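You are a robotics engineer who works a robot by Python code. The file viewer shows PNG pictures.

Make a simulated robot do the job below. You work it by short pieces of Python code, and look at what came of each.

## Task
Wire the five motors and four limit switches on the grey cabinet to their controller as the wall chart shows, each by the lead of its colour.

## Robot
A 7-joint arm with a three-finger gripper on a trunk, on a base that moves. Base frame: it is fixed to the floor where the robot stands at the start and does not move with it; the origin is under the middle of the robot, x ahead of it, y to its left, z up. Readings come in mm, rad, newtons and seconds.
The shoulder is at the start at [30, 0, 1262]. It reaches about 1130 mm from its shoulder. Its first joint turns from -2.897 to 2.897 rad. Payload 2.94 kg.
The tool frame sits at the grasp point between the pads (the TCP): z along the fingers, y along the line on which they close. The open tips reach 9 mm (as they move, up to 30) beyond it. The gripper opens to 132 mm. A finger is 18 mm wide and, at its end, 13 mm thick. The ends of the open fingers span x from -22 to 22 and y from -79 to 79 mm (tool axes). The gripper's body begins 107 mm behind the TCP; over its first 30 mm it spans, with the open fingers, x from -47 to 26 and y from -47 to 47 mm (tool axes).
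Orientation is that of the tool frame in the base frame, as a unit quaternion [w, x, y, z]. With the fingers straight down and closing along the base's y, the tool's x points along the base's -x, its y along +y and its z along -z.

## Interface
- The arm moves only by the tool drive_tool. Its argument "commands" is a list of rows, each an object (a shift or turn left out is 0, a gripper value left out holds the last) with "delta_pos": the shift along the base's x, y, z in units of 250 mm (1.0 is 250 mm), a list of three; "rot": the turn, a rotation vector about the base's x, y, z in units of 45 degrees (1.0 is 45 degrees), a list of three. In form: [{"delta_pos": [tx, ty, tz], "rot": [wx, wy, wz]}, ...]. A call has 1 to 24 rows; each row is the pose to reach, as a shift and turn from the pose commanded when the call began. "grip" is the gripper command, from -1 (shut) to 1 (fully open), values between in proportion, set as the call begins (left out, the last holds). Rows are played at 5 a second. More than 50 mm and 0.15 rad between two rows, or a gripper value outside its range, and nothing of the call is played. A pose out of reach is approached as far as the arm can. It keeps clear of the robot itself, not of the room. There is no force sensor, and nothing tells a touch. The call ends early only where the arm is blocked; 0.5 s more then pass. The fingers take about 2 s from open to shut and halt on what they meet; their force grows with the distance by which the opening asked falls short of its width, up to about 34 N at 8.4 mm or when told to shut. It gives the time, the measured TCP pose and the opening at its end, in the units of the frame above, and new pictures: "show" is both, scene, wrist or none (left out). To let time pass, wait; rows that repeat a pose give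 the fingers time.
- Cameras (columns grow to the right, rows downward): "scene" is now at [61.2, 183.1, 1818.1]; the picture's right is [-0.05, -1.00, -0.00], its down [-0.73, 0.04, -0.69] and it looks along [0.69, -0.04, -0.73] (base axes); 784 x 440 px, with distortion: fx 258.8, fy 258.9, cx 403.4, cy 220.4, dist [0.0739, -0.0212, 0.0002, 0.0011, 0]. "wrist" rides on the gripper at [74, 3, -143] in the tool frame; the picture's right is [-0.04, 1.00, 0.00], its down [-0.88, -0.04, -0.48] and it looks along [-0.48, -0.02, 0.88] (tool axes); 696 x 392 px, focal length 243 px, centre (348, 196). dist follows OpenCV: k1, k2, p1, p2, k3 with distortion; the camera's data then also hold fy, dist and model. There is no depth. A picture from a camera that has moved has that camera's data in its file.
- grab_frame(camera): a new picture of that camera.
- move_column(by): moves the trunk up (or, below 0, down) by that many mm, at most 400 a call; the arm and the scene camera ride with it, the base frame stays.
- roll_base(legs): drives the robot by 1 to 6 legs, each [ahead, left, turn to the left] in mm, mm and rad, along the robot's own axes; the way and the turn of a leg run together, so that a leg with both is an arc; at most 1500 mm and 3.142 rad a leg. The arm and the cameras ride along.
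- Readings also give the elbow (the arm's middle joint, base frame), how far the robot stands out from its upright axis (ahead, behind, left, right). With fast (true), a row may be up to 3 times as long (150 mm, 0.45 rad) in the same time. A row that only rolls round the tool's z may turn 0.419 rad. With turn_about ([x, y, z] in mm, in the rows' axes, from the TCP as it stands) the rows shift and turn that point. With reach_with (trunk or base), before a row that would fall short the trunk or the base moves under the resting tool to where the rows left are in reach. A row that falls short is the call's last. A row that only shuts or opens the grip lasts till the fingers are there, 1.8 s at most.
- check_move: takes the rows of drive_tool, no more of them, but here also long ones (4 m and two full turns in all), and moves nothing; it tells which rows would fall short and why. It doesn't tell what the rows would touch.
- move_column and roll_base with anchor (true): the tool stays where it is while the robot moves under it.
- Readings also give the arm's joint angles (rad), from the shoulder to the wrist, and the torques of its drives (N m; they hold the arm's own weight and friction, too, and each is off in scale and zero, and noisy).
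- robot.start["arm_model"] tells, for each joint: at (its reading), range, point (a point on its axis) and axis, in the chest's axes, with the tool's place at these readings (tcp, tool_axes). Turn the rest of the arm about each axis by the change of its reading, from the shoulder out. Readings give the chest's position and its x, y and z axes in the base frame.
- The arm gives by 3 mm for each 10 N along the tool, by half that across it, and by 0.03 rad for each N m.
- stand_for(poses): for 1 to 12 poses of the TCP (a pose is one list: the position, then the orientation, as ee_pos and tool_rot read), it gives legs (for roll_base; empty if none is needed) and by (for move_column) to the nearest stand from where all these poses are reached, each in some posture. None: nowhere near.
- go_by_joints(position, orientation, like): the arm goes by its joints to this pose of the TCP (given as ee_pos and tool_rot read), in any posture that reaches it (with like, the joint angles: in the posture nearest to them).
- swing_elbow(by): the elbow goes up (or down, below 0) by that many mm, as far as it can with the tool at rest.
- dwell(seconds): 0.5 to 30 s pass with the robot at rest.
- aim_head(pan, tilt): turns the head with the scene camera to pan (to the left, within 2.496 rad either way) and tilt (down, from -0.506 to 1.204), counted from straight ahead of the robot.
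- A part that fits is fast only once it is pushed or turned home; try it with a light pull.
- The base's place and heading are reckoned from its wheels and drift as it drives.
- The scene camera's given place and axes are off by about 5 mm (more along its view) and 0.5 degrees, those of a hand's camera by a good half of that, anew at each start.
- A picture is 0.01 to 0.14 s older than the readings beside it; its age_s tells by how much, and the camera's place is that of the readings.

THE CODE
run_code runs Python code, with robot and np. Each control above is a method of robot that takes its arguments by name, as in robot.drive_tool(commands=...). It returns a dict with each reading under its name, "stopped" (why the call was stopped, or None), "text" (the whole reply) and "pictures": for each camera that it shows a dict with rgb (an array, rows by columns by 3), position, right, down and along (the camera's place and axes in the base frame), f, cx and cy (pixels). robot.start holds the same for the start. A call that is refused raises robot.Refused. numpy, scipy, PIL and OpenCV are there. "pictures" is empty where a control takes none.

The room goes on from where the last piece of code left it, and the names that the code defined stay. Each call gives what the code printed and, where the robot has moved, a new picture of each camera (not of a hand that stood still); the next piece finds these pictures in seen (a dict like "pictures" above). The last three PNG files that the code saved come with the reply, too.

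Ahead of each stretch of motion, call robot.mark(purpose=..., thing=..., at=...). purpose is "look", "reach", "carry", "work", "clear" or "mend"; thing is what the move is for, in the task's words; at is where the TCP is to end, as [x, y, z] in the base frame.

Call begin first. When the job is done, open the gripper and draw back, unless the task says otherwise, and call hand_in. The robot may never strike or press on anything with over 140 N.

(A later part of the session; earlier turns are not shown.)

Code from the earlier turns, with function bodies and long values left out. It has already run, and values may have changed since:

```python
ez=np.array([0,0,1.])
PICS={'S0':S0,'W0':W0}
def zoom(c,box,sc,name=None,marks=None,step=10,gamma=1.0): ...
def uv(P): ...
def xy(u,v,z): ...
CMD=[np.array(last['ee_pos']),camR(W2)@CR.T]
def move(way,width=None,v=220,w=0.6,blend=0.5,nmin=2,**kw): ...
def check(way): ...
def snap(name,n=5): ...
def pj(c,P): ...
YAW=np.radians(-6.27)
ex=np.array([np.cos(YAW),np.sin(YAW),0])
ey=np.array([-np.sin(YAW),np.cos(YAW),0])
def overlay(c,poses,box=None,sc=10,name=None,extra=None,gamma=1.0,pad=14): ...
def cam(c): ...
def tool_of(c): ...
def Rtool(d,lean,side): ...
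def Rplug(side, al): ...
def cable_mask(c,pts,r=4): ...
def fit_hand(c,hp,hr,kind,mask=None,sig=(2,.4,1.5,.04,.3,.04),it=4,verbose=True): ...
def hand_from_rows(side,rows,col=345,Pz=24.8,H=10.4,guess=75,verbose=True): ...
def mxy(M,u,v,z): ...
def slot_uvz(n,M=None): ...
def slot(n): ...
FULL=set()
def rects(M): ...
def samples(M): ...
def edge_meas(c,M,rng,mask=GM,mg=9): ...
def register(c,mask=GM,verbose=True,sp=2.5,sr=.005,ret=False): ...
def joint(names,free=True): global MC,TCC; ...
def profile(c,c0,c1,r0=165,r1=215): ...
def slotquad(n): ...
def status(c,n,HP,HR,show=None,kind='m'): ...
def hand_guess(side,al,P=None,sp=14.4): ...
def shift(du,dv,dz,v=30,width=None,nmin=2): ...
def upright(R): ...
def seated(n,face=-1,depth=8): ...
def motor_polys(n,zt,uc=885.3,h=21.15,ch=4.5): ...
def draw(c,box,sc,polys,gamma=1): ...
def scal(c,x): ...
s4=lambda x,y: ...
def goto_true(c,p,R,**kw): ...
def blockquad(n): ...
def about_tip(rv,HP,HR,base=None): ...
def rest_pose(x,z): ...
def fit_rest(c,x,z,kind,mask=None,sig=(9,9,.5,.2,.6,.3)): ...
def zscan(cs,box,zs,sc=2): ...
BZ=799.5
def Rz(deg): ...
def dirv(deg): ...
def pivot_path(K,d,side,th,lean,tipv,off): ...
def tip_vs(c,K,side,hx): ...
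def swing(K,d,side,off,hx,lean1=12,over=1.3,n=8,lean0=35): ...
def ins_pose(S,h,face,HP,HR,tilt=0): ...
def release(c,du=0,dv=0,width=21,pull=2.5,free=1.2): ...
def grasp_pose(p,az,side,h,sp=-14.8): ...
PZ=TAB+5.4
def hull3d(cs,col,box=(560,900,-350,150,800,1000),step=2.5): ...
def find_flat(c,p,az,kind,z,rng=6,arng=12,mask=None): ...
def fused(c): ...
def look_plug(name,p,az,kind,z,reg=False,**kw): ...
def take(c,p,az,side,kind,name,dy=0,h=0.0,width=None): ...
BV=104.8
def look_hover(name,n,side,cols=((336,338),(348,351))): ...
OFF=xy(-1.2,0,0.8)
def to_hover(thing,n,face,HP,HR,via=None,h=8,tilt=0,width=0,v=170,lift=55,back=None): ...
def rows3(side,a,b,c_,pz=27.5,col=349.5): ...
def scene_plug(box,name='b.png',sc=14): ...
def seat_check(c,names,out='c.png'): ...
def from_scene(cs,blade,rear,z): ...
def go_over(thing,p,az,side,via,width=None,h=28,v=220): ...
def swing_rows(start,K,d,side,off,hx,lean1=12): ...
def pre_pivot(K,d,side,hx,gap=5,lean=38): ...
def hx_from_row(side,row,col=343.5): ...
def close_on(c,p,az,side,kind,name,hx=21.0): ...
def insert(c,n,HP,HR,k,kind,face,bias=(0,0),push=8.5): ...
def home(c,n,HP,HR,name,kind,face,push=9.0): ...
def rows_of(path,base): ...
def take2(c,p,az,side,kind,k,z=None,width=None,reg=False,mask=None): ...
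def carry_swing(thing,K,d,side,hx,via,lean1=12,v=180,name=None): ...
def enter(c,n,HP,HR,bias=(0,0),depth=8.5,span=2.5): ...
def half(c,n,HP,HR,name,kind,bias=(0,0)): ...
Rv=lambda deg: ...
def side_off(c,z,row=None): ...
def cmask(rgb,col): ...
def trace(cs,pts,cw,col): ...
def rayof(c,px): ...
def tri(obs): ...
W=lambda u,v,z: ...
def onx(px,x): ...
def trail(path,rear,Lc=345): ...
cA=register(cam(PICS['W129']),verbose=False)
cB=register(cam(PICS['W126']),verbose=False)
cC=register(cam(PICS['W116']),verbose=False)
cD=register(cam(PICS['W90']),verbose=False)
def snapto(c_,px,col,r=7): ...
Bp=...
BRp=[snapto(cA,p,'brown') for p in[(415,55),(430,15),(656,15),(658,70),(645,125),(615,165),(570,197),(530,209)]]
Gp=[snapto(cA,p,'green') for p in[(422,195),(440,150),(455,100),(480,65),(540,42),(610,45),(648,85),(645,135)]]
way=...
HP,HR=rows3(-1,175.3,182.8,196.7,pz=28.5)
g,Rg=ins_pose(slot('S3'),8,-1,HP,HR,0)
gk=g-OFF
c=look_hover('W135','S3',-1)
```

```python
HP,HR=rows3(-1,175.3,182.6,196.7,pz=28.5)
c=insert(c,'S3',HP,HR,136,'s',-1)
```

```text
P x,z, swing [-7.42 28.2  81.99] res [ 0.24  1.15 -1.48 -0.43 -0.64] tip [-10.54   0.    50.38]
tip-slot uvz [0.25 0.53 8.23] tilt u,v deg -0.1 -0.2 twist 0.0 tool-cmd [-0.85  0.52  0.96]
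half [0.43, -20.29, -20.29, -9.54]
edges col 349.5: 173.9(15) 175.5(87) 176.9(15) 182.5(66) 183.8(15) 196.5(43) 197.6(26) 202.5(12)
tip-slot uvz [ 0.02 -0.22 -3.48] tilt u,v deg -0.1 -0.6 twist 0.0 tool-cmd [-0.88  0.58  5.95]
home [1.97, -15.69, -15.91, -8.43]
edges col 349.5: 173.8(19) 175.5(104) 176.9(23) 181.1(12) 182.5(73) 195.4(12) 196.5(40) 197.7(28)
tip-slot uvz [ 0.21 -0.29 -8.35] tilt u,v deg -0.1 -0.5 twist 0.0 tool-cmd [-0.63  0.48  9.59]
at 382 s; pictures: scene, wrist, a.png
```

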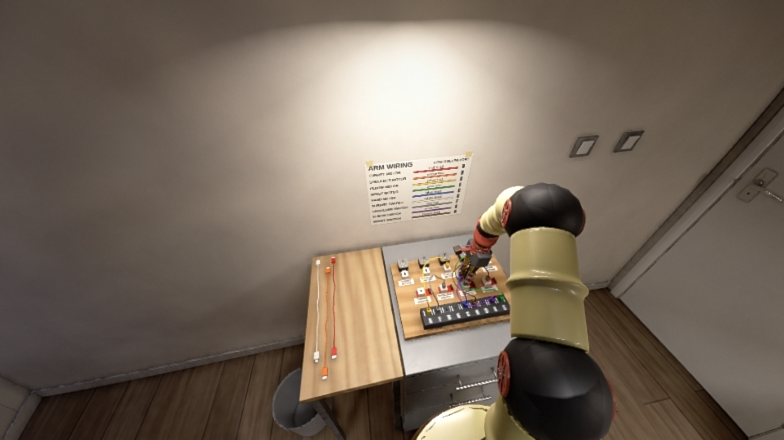

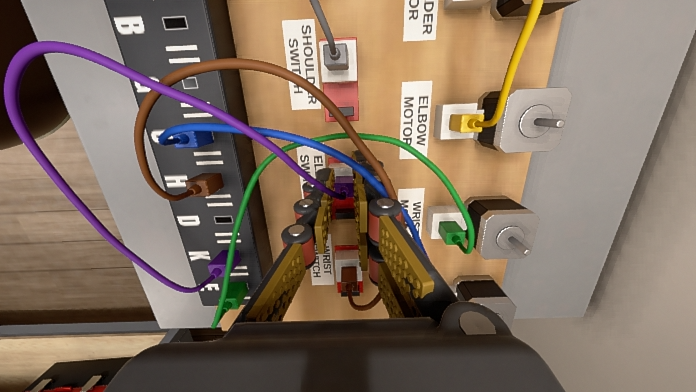

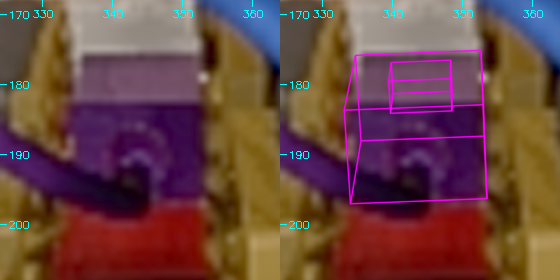

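```python
release(c,width=23,free=1.0)
FULL.add('S3')
p0=CMD[0].copy()
move([(p0+xy(-1,-6,20),None),(p0+xy(-8,-34,31),None),(p0+xy(-40,-43,42),None)],v=75,blend=.4)
c=register(cam(snap('W138')),verbose=False)
seat_check(c,[('S3',-1),('K',-1),('E',-1),('H',-1),('C',-1)])
```

```text
t 382.4 uvz [ 754.42 -168.52  859.4 ] err [-0.41 -0.32 -1.94] [-0.07  0.08  0.18] grip 15.0 q [0.51 0.33 0.67 1.44 0.18 0.76 1.03]
light pull: hand rose 0.0 mm [1.6, -27.38, -25.6, -11.9]
open 38.0 384.2
t 386.3 uvz [ 713.22 -211.97  903.8 ] err [-1.61 -0.78  0.46] [0.24 0.26 0.19] grip 22.9 q [0.61 0.24 0.65 1.5  0.16 0.83 0.95]
at 386 s; pictures: scene, wrist, c.png
```

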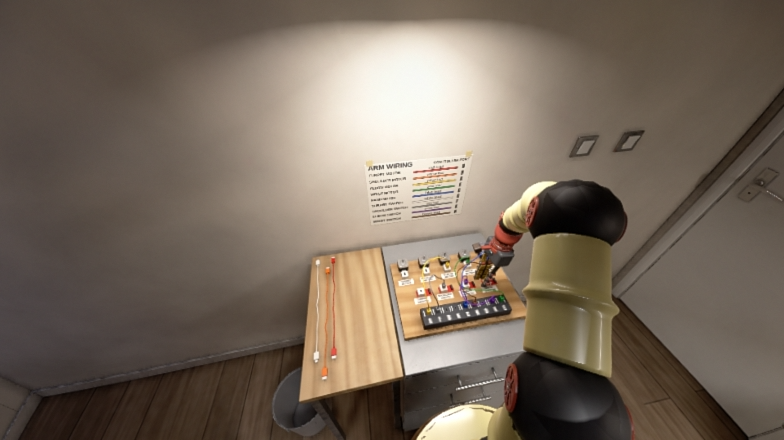

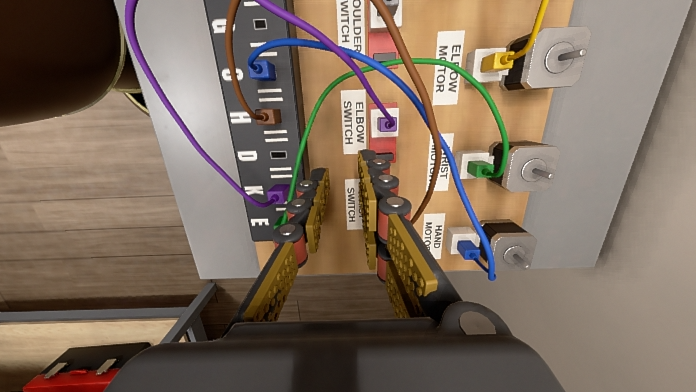

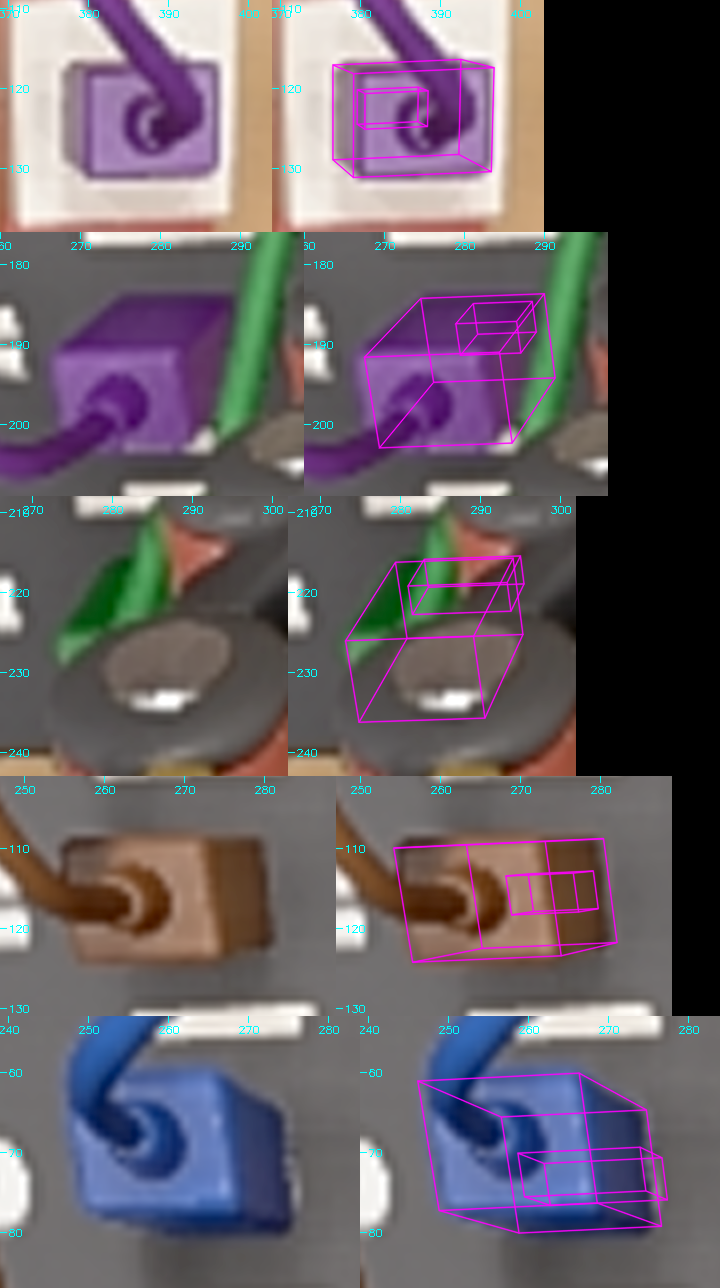

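```python
c138=c
c134=register(cam(PICS['W134']),verbose=False); c137=register(cam(PICS['W137']),verbose=False)
Pp=[snapto(c138,p,'purple') for p in[(245,195),(205,155),(165,100),(140,50),(130,8),(275,8),(320,32),(360,72),(385,110)]]
trace(c138,np.round(Pp),c137,'purple'); print(); trace(c138,np.round(Pp),c134,'purple')
for nm,p in[('red',xy(1012.6,344.6,PZ)),('white',xy(1012,409,PZ))]:
    g,Rg=grasp_pose(p,YAW,-1,0); print(nm); check([(xy(714,-212,1035),None),(xy(850,-50,1040),Rv(130)),(g+xy(-50,-80,140),Rv(172)),(g+60*ez,Rg),(g,Rg)])
```

```text
purple [246. 196.] [[641, -215, 886]]
purple [205. 156.] [[617, -184, 886]]
purple [165. 101.] [[598, -147, 884]]
purple [138.  51.] [[590, -117, 884]]
purple [130.   8.] [[586, -92, 874]]
purple [275.   9.] [[682, -103, 894], [699, -125, 964]]
purple [319.  35.] [[705, -116, 892]]
purple [359.  73.] [[728, -136, 889], [725, -145, 972]]
purple [384. 111.] [[746, -159, 874]]

purple [246. 196.] [[627, -226, 857], [711, -163, 1034]]
purple [205. 156.] [[706, -159, 1031]]
purple [165. 101.] [[695, -153, 1019]]
purple [138.  51.] [[665, -139, 983]]
purple [130.   8.] []
purple [275.   9.] []
purple [319.  35.] []
purple [359.  73.] []
purple [384. 111.] []
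red
every row is in reach
white
every row is in reach
at 386 s; pictures: scene, wrist
```

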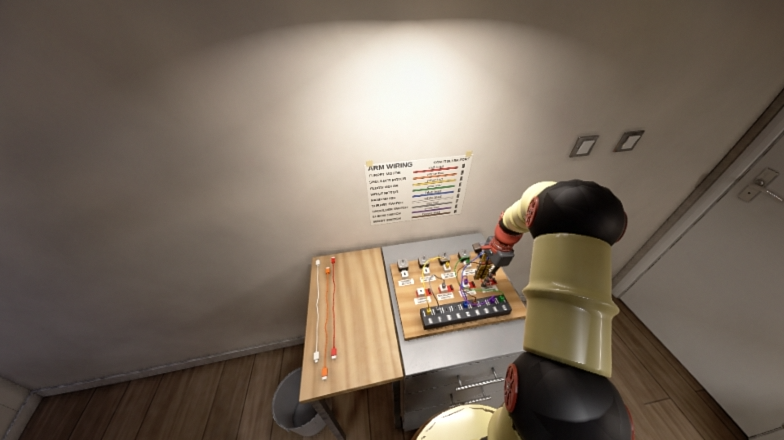

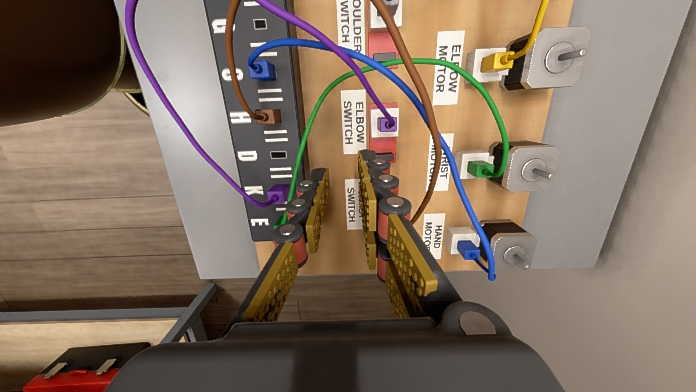

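```python
pg=xy(1012.6,344.6,PZ); azg=YAW
go_over('red lead',pg,azg,-1,[(xy(714,-222,1040),None),(xy(850,-60,1045),Rv(125)),(xy(950,270,945),Rv(172))],width=22,h=16)
c,pg,azg=look_plug('W139',pg,azg,'m',PZ)
cs=scene_plug((425,245,515,335),sc=12)
```

```text
every row is in reach
t 391.3 uvz [990.06 349.42 825.3 ] err [-1.24  4.82  0.  ] [-0.11 -0.01 -0.15] grip 22.9 q [-0.29  1.17  0.2   0.56 -0.    1.2   0.4 ]
plug [1011.88  344.39  782.9 ] az 0.9 in tool [-21.6   -3.27  42.28] true-cmd [-1.01  3.16 -0.12]
at 391 s; pictures: scene, wrist, a.png, b.png
```

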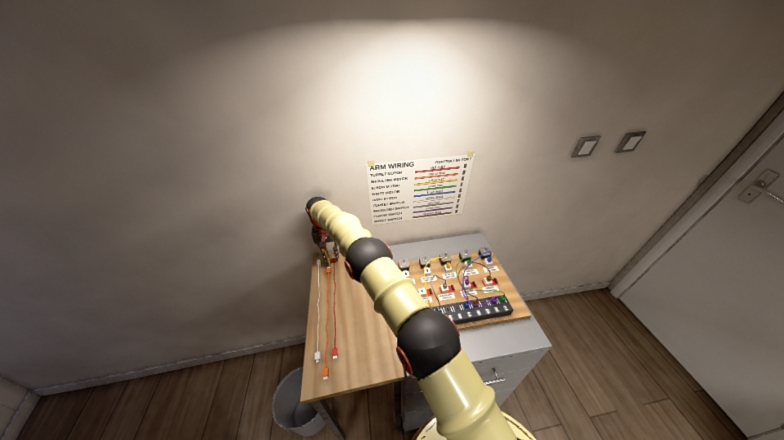

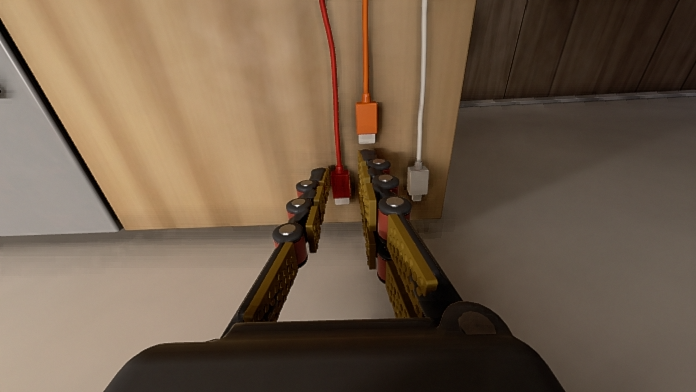

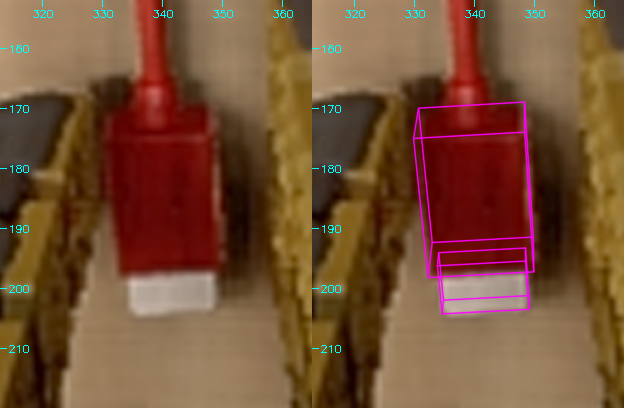

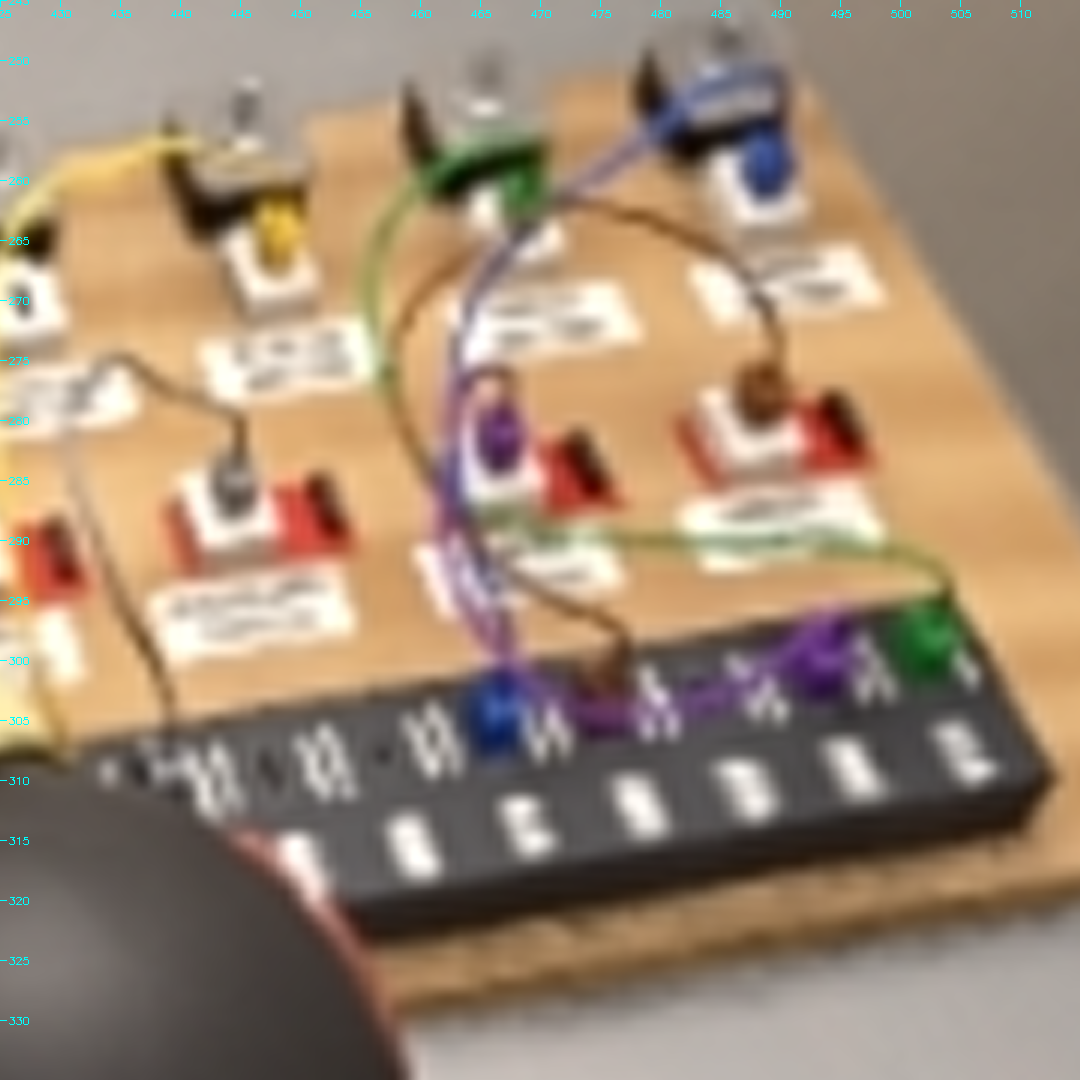

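```python
cs139=cs
print(pj(cs,slot('D')),pj(cs,slot('G')),pj(cs,slot('B')))
trace(cs,[(490,300),(484,302.7),(477,305),(471,303),(466,298),(462.5,291),(462,284),(463.5,277.5),(466,276)],c138,'purple')
trace(cs,[(503,292.5),(497,290),(488,290),(478,290),(468,288.5),(457,277),(456,267),(461,259.5)],c138,'green')
trace(cs,[(477,297.5),(471,294.5),(465,290),(460.5,283),(458,275),(461,268),(472,261.7),(483,265)],c138,'brown')
trace(cs,[(467,297),(464,289),(463,280),(464,270),(470,263)],c138,'blue')
hx=take2(c,pg+0.4*ex,azg,-1,'m',140)
```

```text
[482.57 301.68] [456.08 306.73] [447.05 308.46]
purple (490, 300) [[629, -192, 894]]
purple (484, 302.7) [[619, -164, 903]]
purple (477, 305) [[613, -135, 909]]
purple (471, 303) [[617, -114, 920]]
purple (466, 298) []
purple (462.5, 291) []
purple (462, 284) [[739, -144, 841], [691, -113, 919]]
purple (463.5, 277.5) [[717, -129, 916]]
purple (466, 276) [[738, -151, 891], [696, -123, 956]]
green (503, 292.5) []
green (497, 290) [[666, -238, 885]]
green (488, 290) [[675, -211, 878]]
green (478, 290) [[686, -179, 871]]
green (468, 288.5) [[702, -149, 865]]
green (457, 277) [[757, -128, 865]]
green (456, 267) [[794, -136, 877]]
green (461, 259.5) [[831, -172, 869]]
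brown (477, 297.5) [[662, -166, 865], [656, -161, 876]]
brown (471, 294.5) [[683, -155, 853], [656, -134, 903]]
brown (465, 290) [[688, -129, 882], [667, -114, 919]]
brown (460.5, 283) [[696, -109, 919]]
brown (458, 275) [[788, -149, 830], [767, -136, 862], [750, -125, 888], [738, -118, 905]]
brown (461, 268) [[742, -126, 939]]
brown (472, 261.7) [[766, -179, 933]]
brown (483, 265) [[766, -229, 901], [755, -220, 917], [734, -204, 947], [725, -197, 960], [715, -189, 975]]
blue (467, 297) [[665, -128, 875]]
blue (464, 289) [[683, -120, 899]]
blue (463, 280) [[710, -125, 912]]
blue (464, 270) [[758, -150, 901]]
blue (470, 263) [[780, -181, 908], [723, -143, 987]]
low look [1012.64  344.6   782.9 ] az -0.1 [-22.37   2.8   30.36]
last step [ 1.31  3.   -4.28]
t 395.0 uvz [992.3  346.45 809.3 ] err [-1.3   2.55  1.16] [-0.42  0.13  0.09] grip 15.3 q [-0.28  1.2   0.2   0.55  0.    1.19  0.37]
edges col 343.5: 206.7(120) 211.9(15) 213.5(106) 215.0(14)
hx 21.1 [0.03, -37.83, -28.61, -14.22]
at 395 s; pictures: scene, wrist, a.png
```

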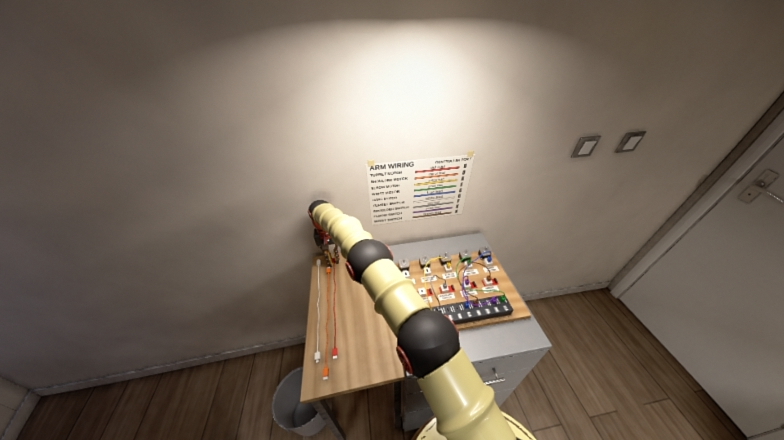

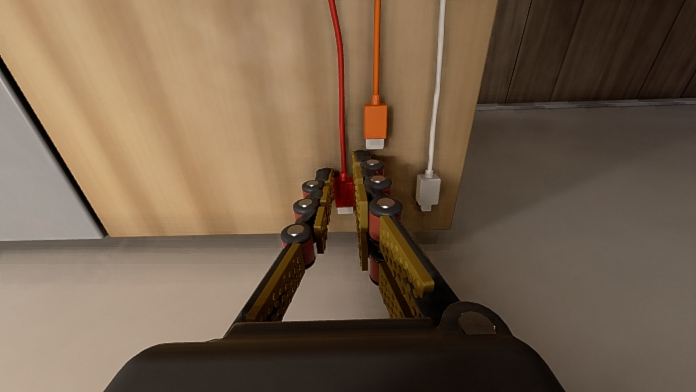

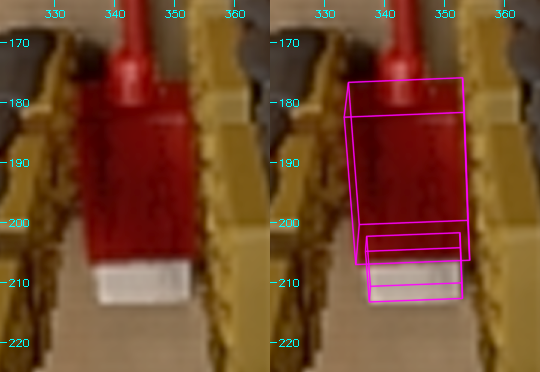

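```python
carry_swing('red lead',xy(880,BV,BZ-4),-ey,-1,hx,[(CMD[0]+xy(-2,-5,30),None)],lean1=12,name='W142')
```

```text
every row is in reach
t 401.4 uvz [879.65 108.12 845.  ] err [-1.55  1.13  0.75] [-0.14  0.14  0.17] grip 15.3 q [0.07 0.58 0.49 1.28 0.29 0.8  1.4 ]
edges col 337.0: 167.4(19) 168.9(15) 172.5(18) 176.7(24) 181.0(26) 182.5(74) 184.0(30) 185.6(24) 196.4(53) 197.9(16)
edges col 349.5: 167.0(18) 171.4(19) 176.7(30) 180.2(13) 182.1(57) 183.7(14) 194.5(42) 196.0(31) 197.7(17)
at 402 s; pictures: scene, wrist, a.png
```

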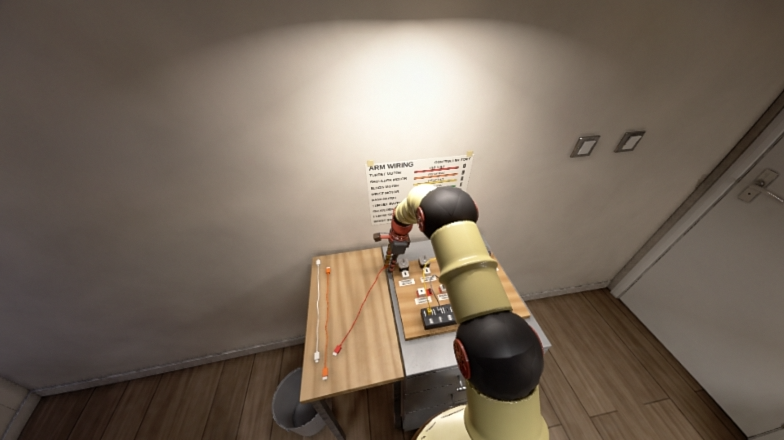

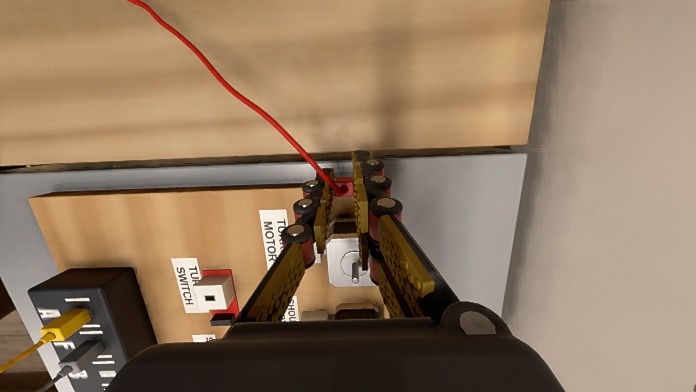

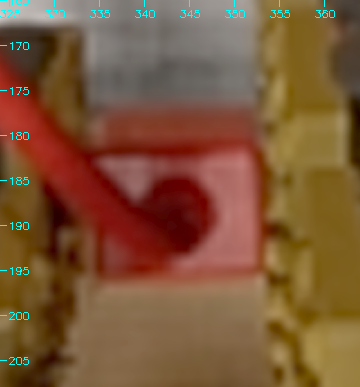

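```python
HP,HR=rows3(-1,176.7,181.5,195.5,pz=28.5)
g,Rg=ins_pose(slot('M1'),8,-1,HP,HR,2); g=g-OFF; robot.mark(purpose='carry',thing='red lead, plug to the turret motor',at=(g-16*ez).tolist())
way=[(CMD[0]+xy(-12,6,40),None),(xy(841,88,896),Rg),(g+14*ez,Rg),(g,Rg)]; check(way); move(way,v=110,w=.6,width=0)
c=look_hover('W143','M1',-1)
```

```text
P x,z, swing [-7.32 28.4  76.2 ] res [ 0.02  0.25 -0.33 -0.14 -0.61] tip [-12.66   0.    50.15]
every row is in reach
t 403.7 uvz [840.41  54.21 876.3 ] err [-3.15  0.16  0.54] [-0.03  0.14  0.  ] grip 15.3 q [0.16 0.43 0.54 1.42 0.35 0.76 1.25]
reg n 109 med px 0.16 corr [ 1.57 -0.72 -0.05] [-0.07 -0.05  0.1 ]
edges col 337.0: 167.6(19) 169.3(18) 172.1(20) 176.9(47) 181.4(52) 182.6(33) 183.9(16) 192.1(36) 195.4(64) 196.7(44)
edges col 349.5: 166.9(33) 171.7(13) 175.1(22) 176.5(167) 178.1(14) 180.5(31) 182.3(53) 194.5(35) 196.2(44)
at 404 s; pictures: scene, wrist, a.png
```

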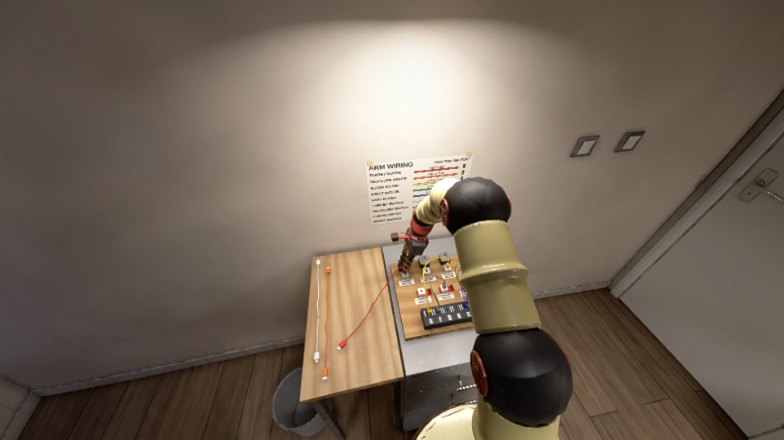

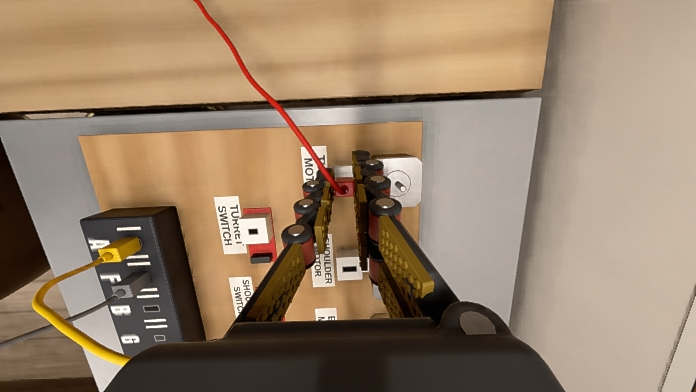

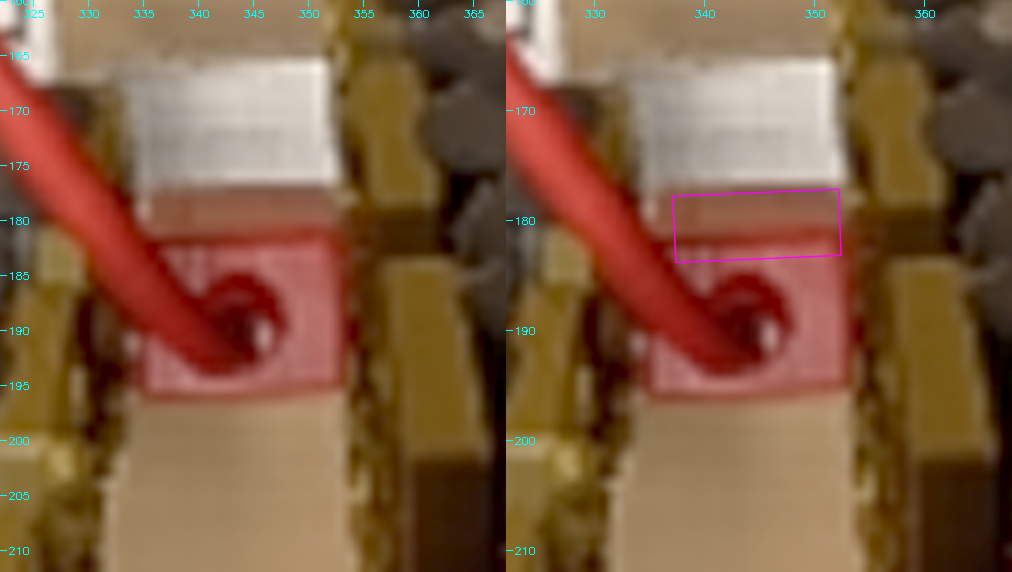

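```python
def insert2(c,n,HP,HR,k,kind,face,bias=(0,0)):
    c=half(c,n,HP,HR,'W%d'%k,kind,bias); t,Rt=tool_of(c); z=(t+Rt@(HP+HR[:,0]*8)-slot(n))[2]; lag=(t-CMD[0])[2]
    if z<-2.2 and lag<7.6: c=home(c,n,HP,HR,'W%d'%(k+1),kind,face,push=8+z+10.8-lag+0.5*0 if z>-4 else 8.5)
    else: print('NOT IN?'); overlay(c,[(t+Rt@HP,Rt@HR,kind)],sc=9,pad=10,name='a.png',gamma=.7,extra=[slotquad(n)])
    return c
HP,HR=rows3(-1,176.5,181.3,195.5,pz=28.5)
c=insert2(c,'M1',HP,HR,144,'m',-1,bias=(-.35,0))
```

```text
P x,z, swing [-7.17 28.33 76.4 ] res [ 0.07  0.62 -0.76 -0.24 -0.56] tip [-12.43   0.    50.1 ]
tip-slot uvz [-0.28  1.12  9.11] tilt u,v deg 2.0 0.1 twist 0.1 tool-cmd [-1.46  1.04  1.81]
half [0.91, -22.07, -20.24, -9.82]
edges col 349.5: 175.2(30) 176.5(160) 178.0(23) 179.2(12) 180.8(46) 182.5(51) 194.3(28) 195.6(81) 197.5(67)
tip-slot uvz [ 1.02  0.51 -4.92] tilt u,v deg 2.0 0.2 twist -0.1 tool-cmd [-0.08  1.4   5.39]
home [2.35, -15.89, -15.4, -8.55]
edges col 349.5: 175.2(37) 176.5(170) 177.9(30) 179.2(13) 180.8(48) 182.5(54) 183.8(12) 190.5(12) 194.4(30) 196.0(111) 197.6(121)
tip-slot uvz [ 0.9   0.52 -7.39] tilt u,v deg 1.9 0.3 twist -0.1 tool-cmd [-0.17  1.37 11.42]
at 406 s; pictures: scene, wrist, a.png
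```

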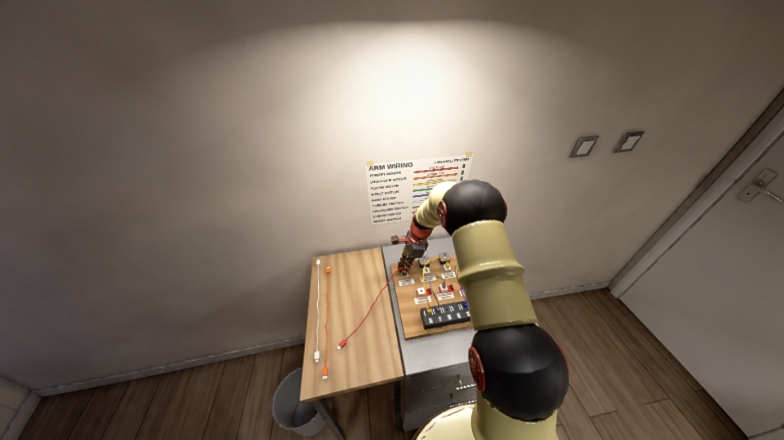

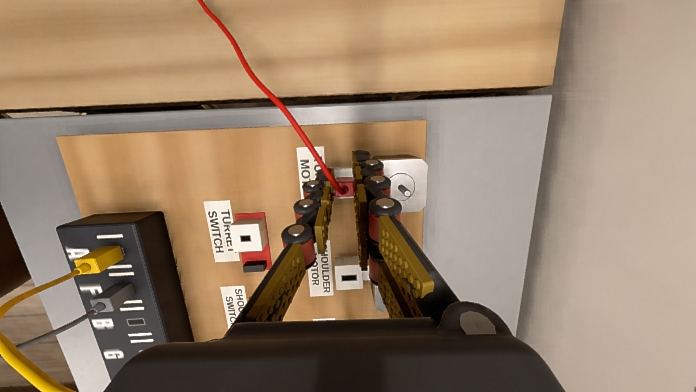

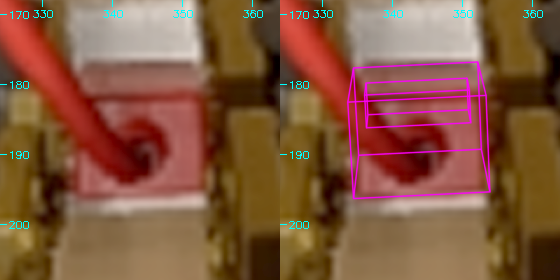

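```python
release(c,du=-1.2,width=20.5,free=1.4)
FULL.add('M1')
cs=scene_plug((322,328,372,363),sc=18)
```

```text
t 407.2 uvz [841.58  54.54 861.5 ] err [-0.71  1.61 -0.67] [-0.01 -0.01 -0.1 ] grip 15.3 q [0.17 0.45 0.55 1.41 0.37 0.74 1.24]
light pull: hand rose 0.1 mm [0.93, -27.16, -23.32, -10.61]
open 20.6 408.5
at 409 s; pictures: scene, wrist, b.png
```

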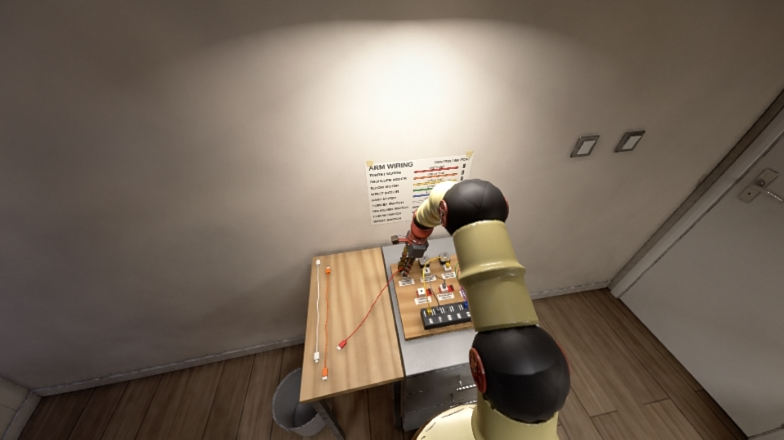

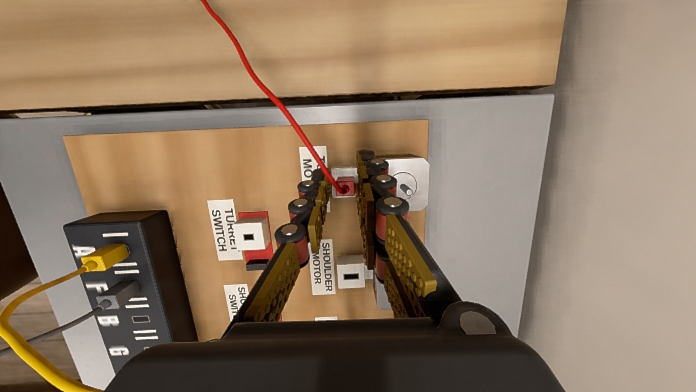

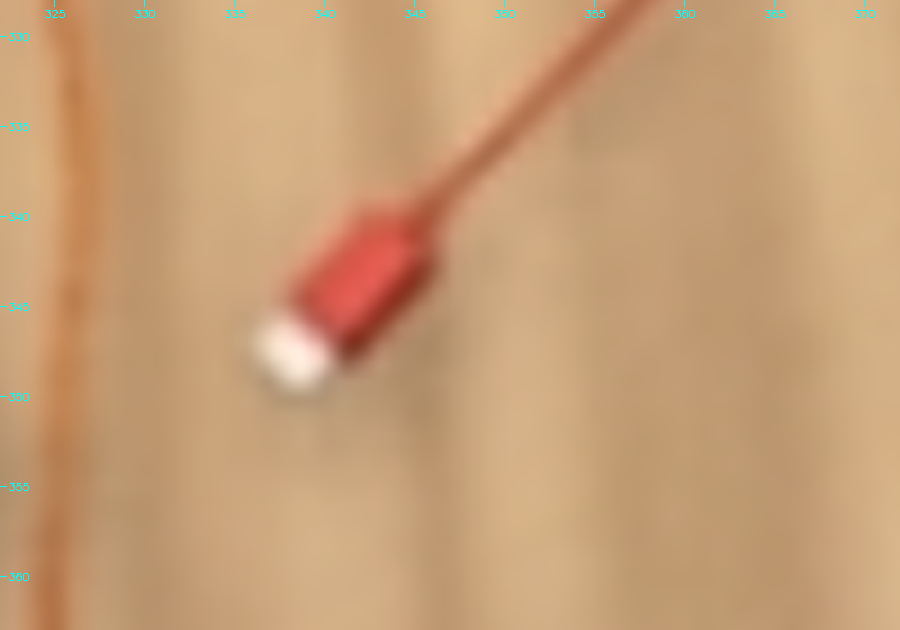

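```python
pg,azg=from_scene(cs,(338.2,347.3),(344.7,340.7),PZ)
go_over('red lead, second plug',pg,azg,1,[(CMD[0]-62*CMD[1][:,2]+xy(-2,4,0),None),(xy(790,140,935),Rv(105))],width=25,h=18)
c,pg,azg=look_plug('W146',pg,azg,'m',PZ)
```

```text
[626.08 323.19 782.9 ] 126.15137650000881
every row is in reach
t 412.2 uvz [634.88 305.97 828.4 ] err [-3.76 -0.03  1.1 ] [-0.06  0.15 -0.14] grip 24.4 q [-0.48  0.26  0.67  1.69  0.    0.52  1.53]
plug [623.93 320.11 782.9 ] az 130.0 in tool [18.38 -1.24 45.24] true-cmd [-2.83  0.03  0.84]
at 412 s; pictures: scene, wrist, a.png
```

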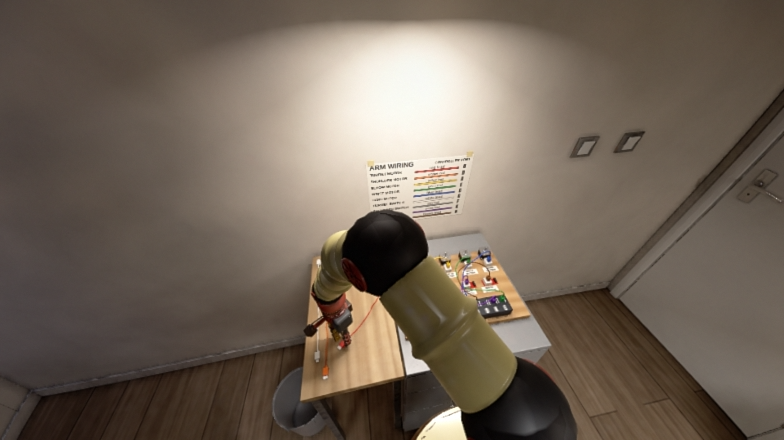

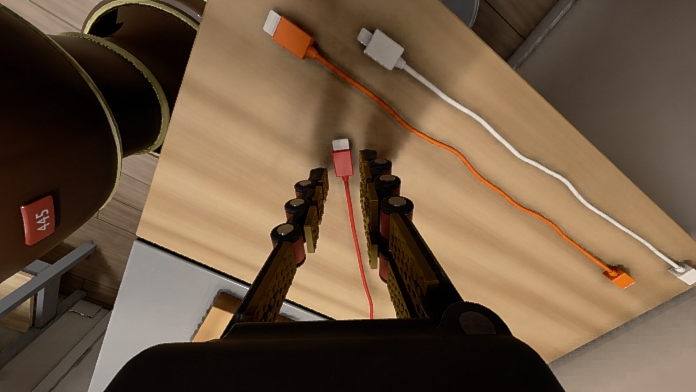

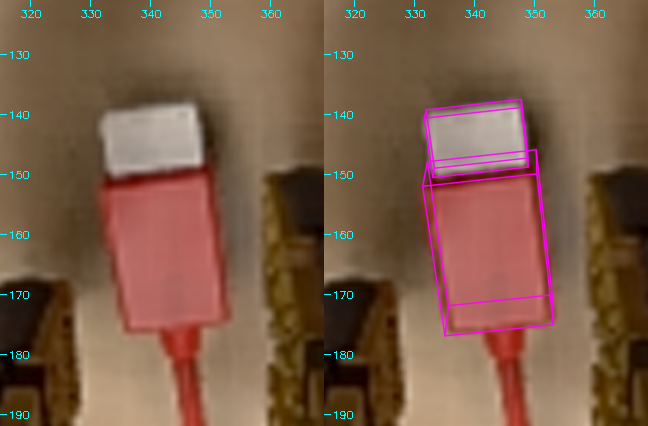

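```python
hx=take2(c,pg,azg,1,'m',147)
```

```text
low look [622.57 320.86 782.9 ] az 130.9 [22.97 -0.4  29.17]
last step [-1.46  1.39 -3.05]
t 415.2 uvz [638.21 305.93 809.2 ] err [-0.58  0.56  0.78] [-0.16  0.45  0.17] grip 15.1 q [-0.47  0.29  0.68  1.68  0.    0.49  1.45]
edges col 343.5: 153.3(91) 154.7(37) 156.4(25)
hx 21.5 [0.08, -22.67, -21.66, -8.97]
at 415 s; pictures: scene, wrist, a.png
```

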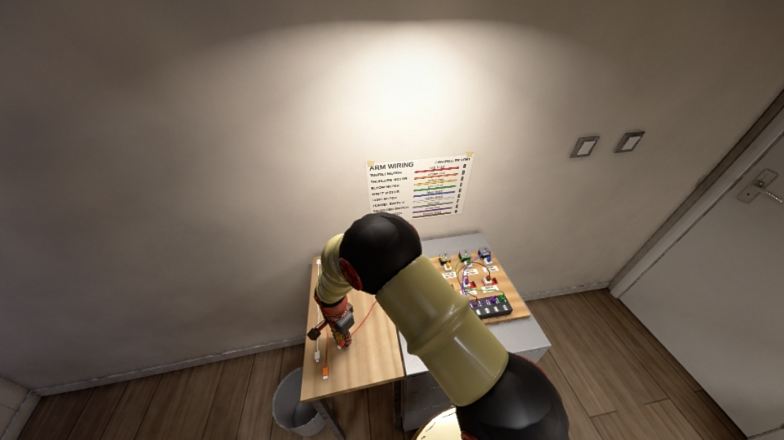

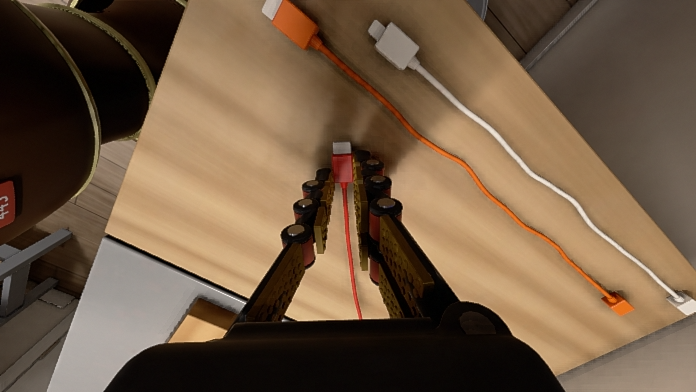

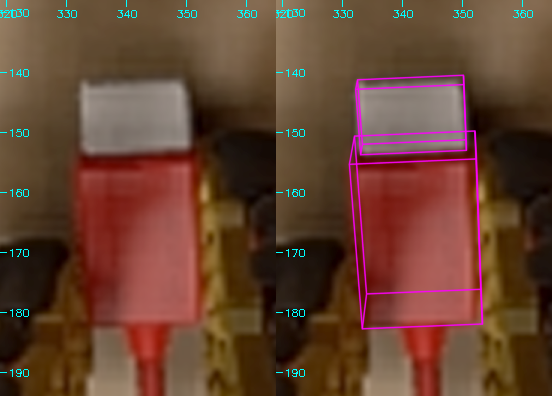

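```python
carry_swing('red lead, second plug',xy(616,BV,BZ-4),-ey,1,hx,[(CMD[0]+xy(2,-3,30),None),(xy(620,200,870),Rv(210))],lean1=8,name='W149')
```

```text
every row is in reach
t 422.2 uvz [616.   110.64 845.9 ] err [-1.2   1.76  1.35] [-0.04  0.12 -0.06] grip 15.1 q [-0.01 -0.2   1.08  1.72  0.28  0.54 -1.7 ]
edges col 337.0: 156.5(70) 170.5(24) 172.5(18) 183.3(156) 184.8(40)
edges col 349.5: 155.6(61) 169.7(59) 171.5(50) 180.7(14) 182.4(139) 183.9(29)
at 423 s; pictures: scene, wrist, a.png
```

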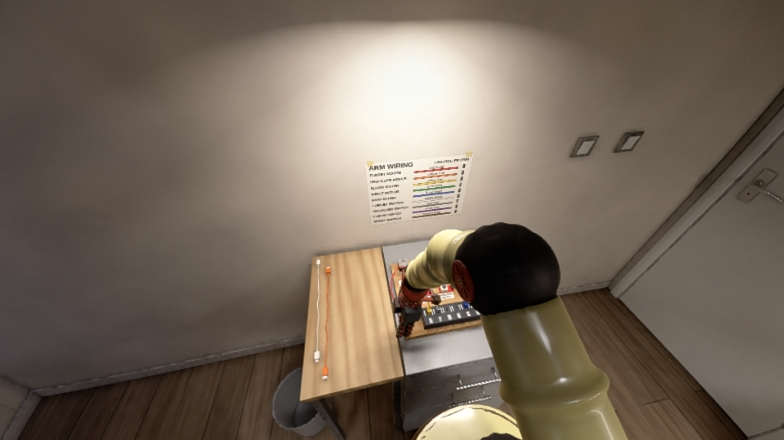

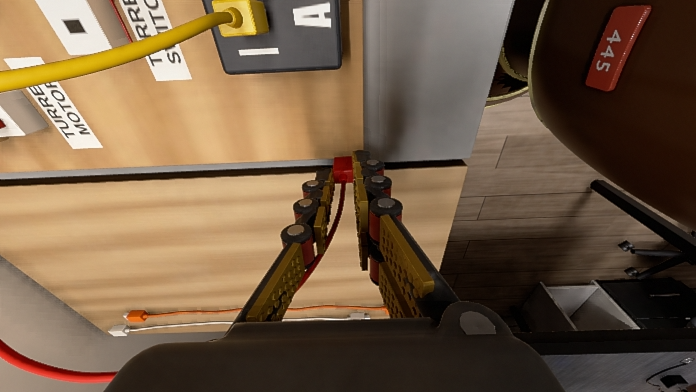

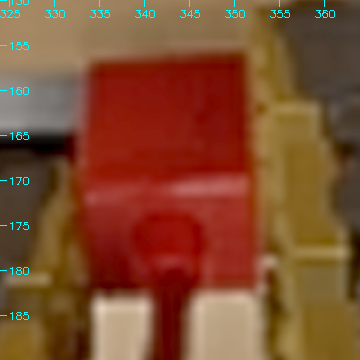

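```python
HP,HR=rows3(1,155.6,169.3,182.4,pz=28.8)
g,Rg=ins_pose(slot('B'),8,-1,HP,HR,0); print(uv(g),Rg); gk=g-OFF
robot.mark(purpose='carry',thing='red lead, plug to port B',at=(gk-16*ez).tolist())
way=[(CMD[0]+xy(0,6,50),None),(xy(635,85,1055),Rg),(xy(654,-66,1058),Rg),(gk+xy(0,-8,85),Rg)]; check(way); move(way,v=170,w=.6,width=0)
c=register(cam(snap('W150')),verbose=False); profile(c,336,338,150,190); profile(c,348,351,150,190)
cs=scene_plug((395,245,495,335),sc=11)
```

```text
P x,z, swing [ 5.92 28.47 81.11] res [ 0.56  1.15 -1.78 -0.47  0.14] tip [ 9.38  0.   50.6 ]
[654.05 -56.67 893.13] [[-0.11 -0.99  0.02]
 [-0.98  0.11  0.15]
 [-0.15  0.   -0.99]]
every row is in reach
t 426.9 uvz [652.86 -64.59 977.6 ] err [-2.39  0.09  0.27] [-0.19 -0.25 -0.09] grip 15.1 q [ 0.4  -0.21  0.85  1.66  0.19  0.89 -1.98]
edges col 337.0: 155.4(95) 156.7(122) 171.3(21) 182.4(22) 183.6(39) 188.2(21)
edges col 349.5: 154.4(19) 155.8(38) 158.7(13) 170.2(77) 171.6(36) 173.0(15) 181.3(28) 182.5(67) 183.8(26) 185.6(19)
at 427 s; pictures: scene, wrist, b.png
```

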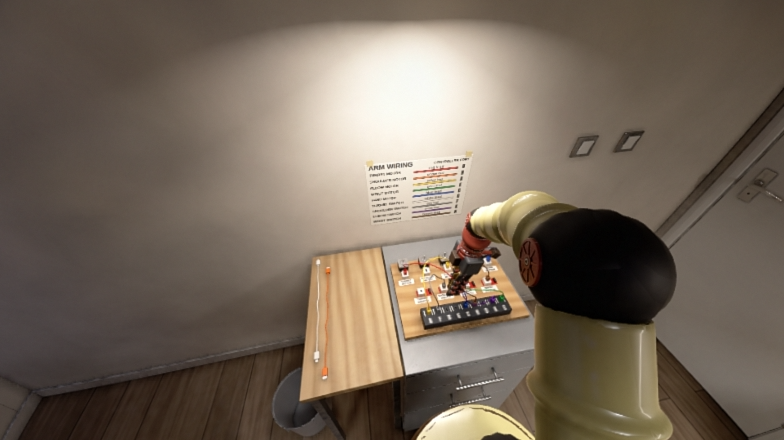

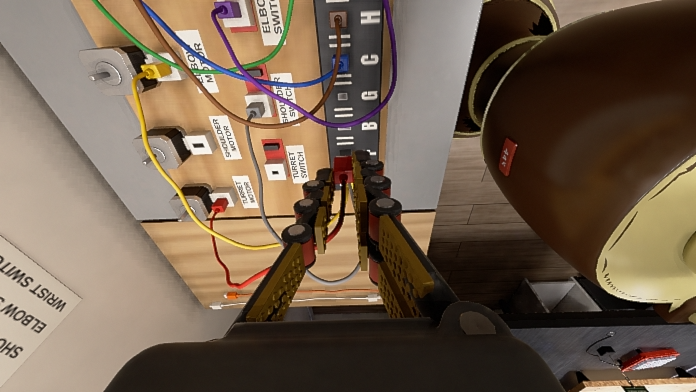

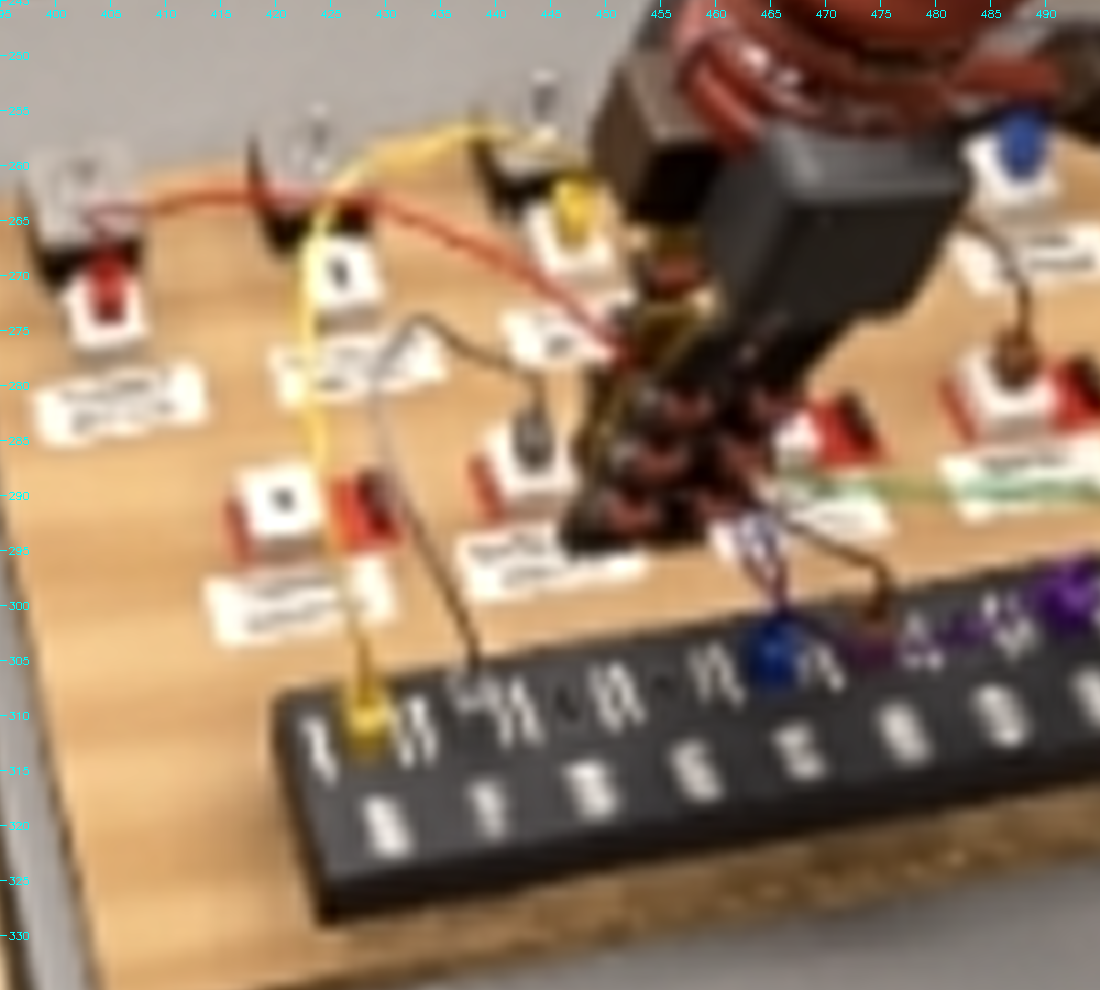

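```python
move([(gk+xy(0,-1,25),Rg),(gk,Rg)],v=130)
c=look_hover('W151','B',1)
```

```text
t 428.5 uvz [652.15 -56.31 892.7 ] err [-3.1   0.36  0.37] [-0.19 -0.25 -0.09] grip 15.1 q [ 0.38 -0.12  0.95  1.66  0.23  0.71 -2.02]
reg n 181 med px 0.15 corr [ 0.78 -3.05  0.27] [0.21 0.09 0.06]
edges col 337.0: 152.0(36) 155.3(112) 156.7(82) 174.4(23) 175.7(36) 178.4(12) 182.2(26) 184.1(25)
edges col 349.5: 151.7(45) 154.4(27) 155.8(49) 170.2(27) 171.6(28) 173.3(36) 178.2(25) 179.9(51) 181.4(25) 182.6(43) 183.7(25)
at 429 s; pictures: scene, wrist, a.png
```

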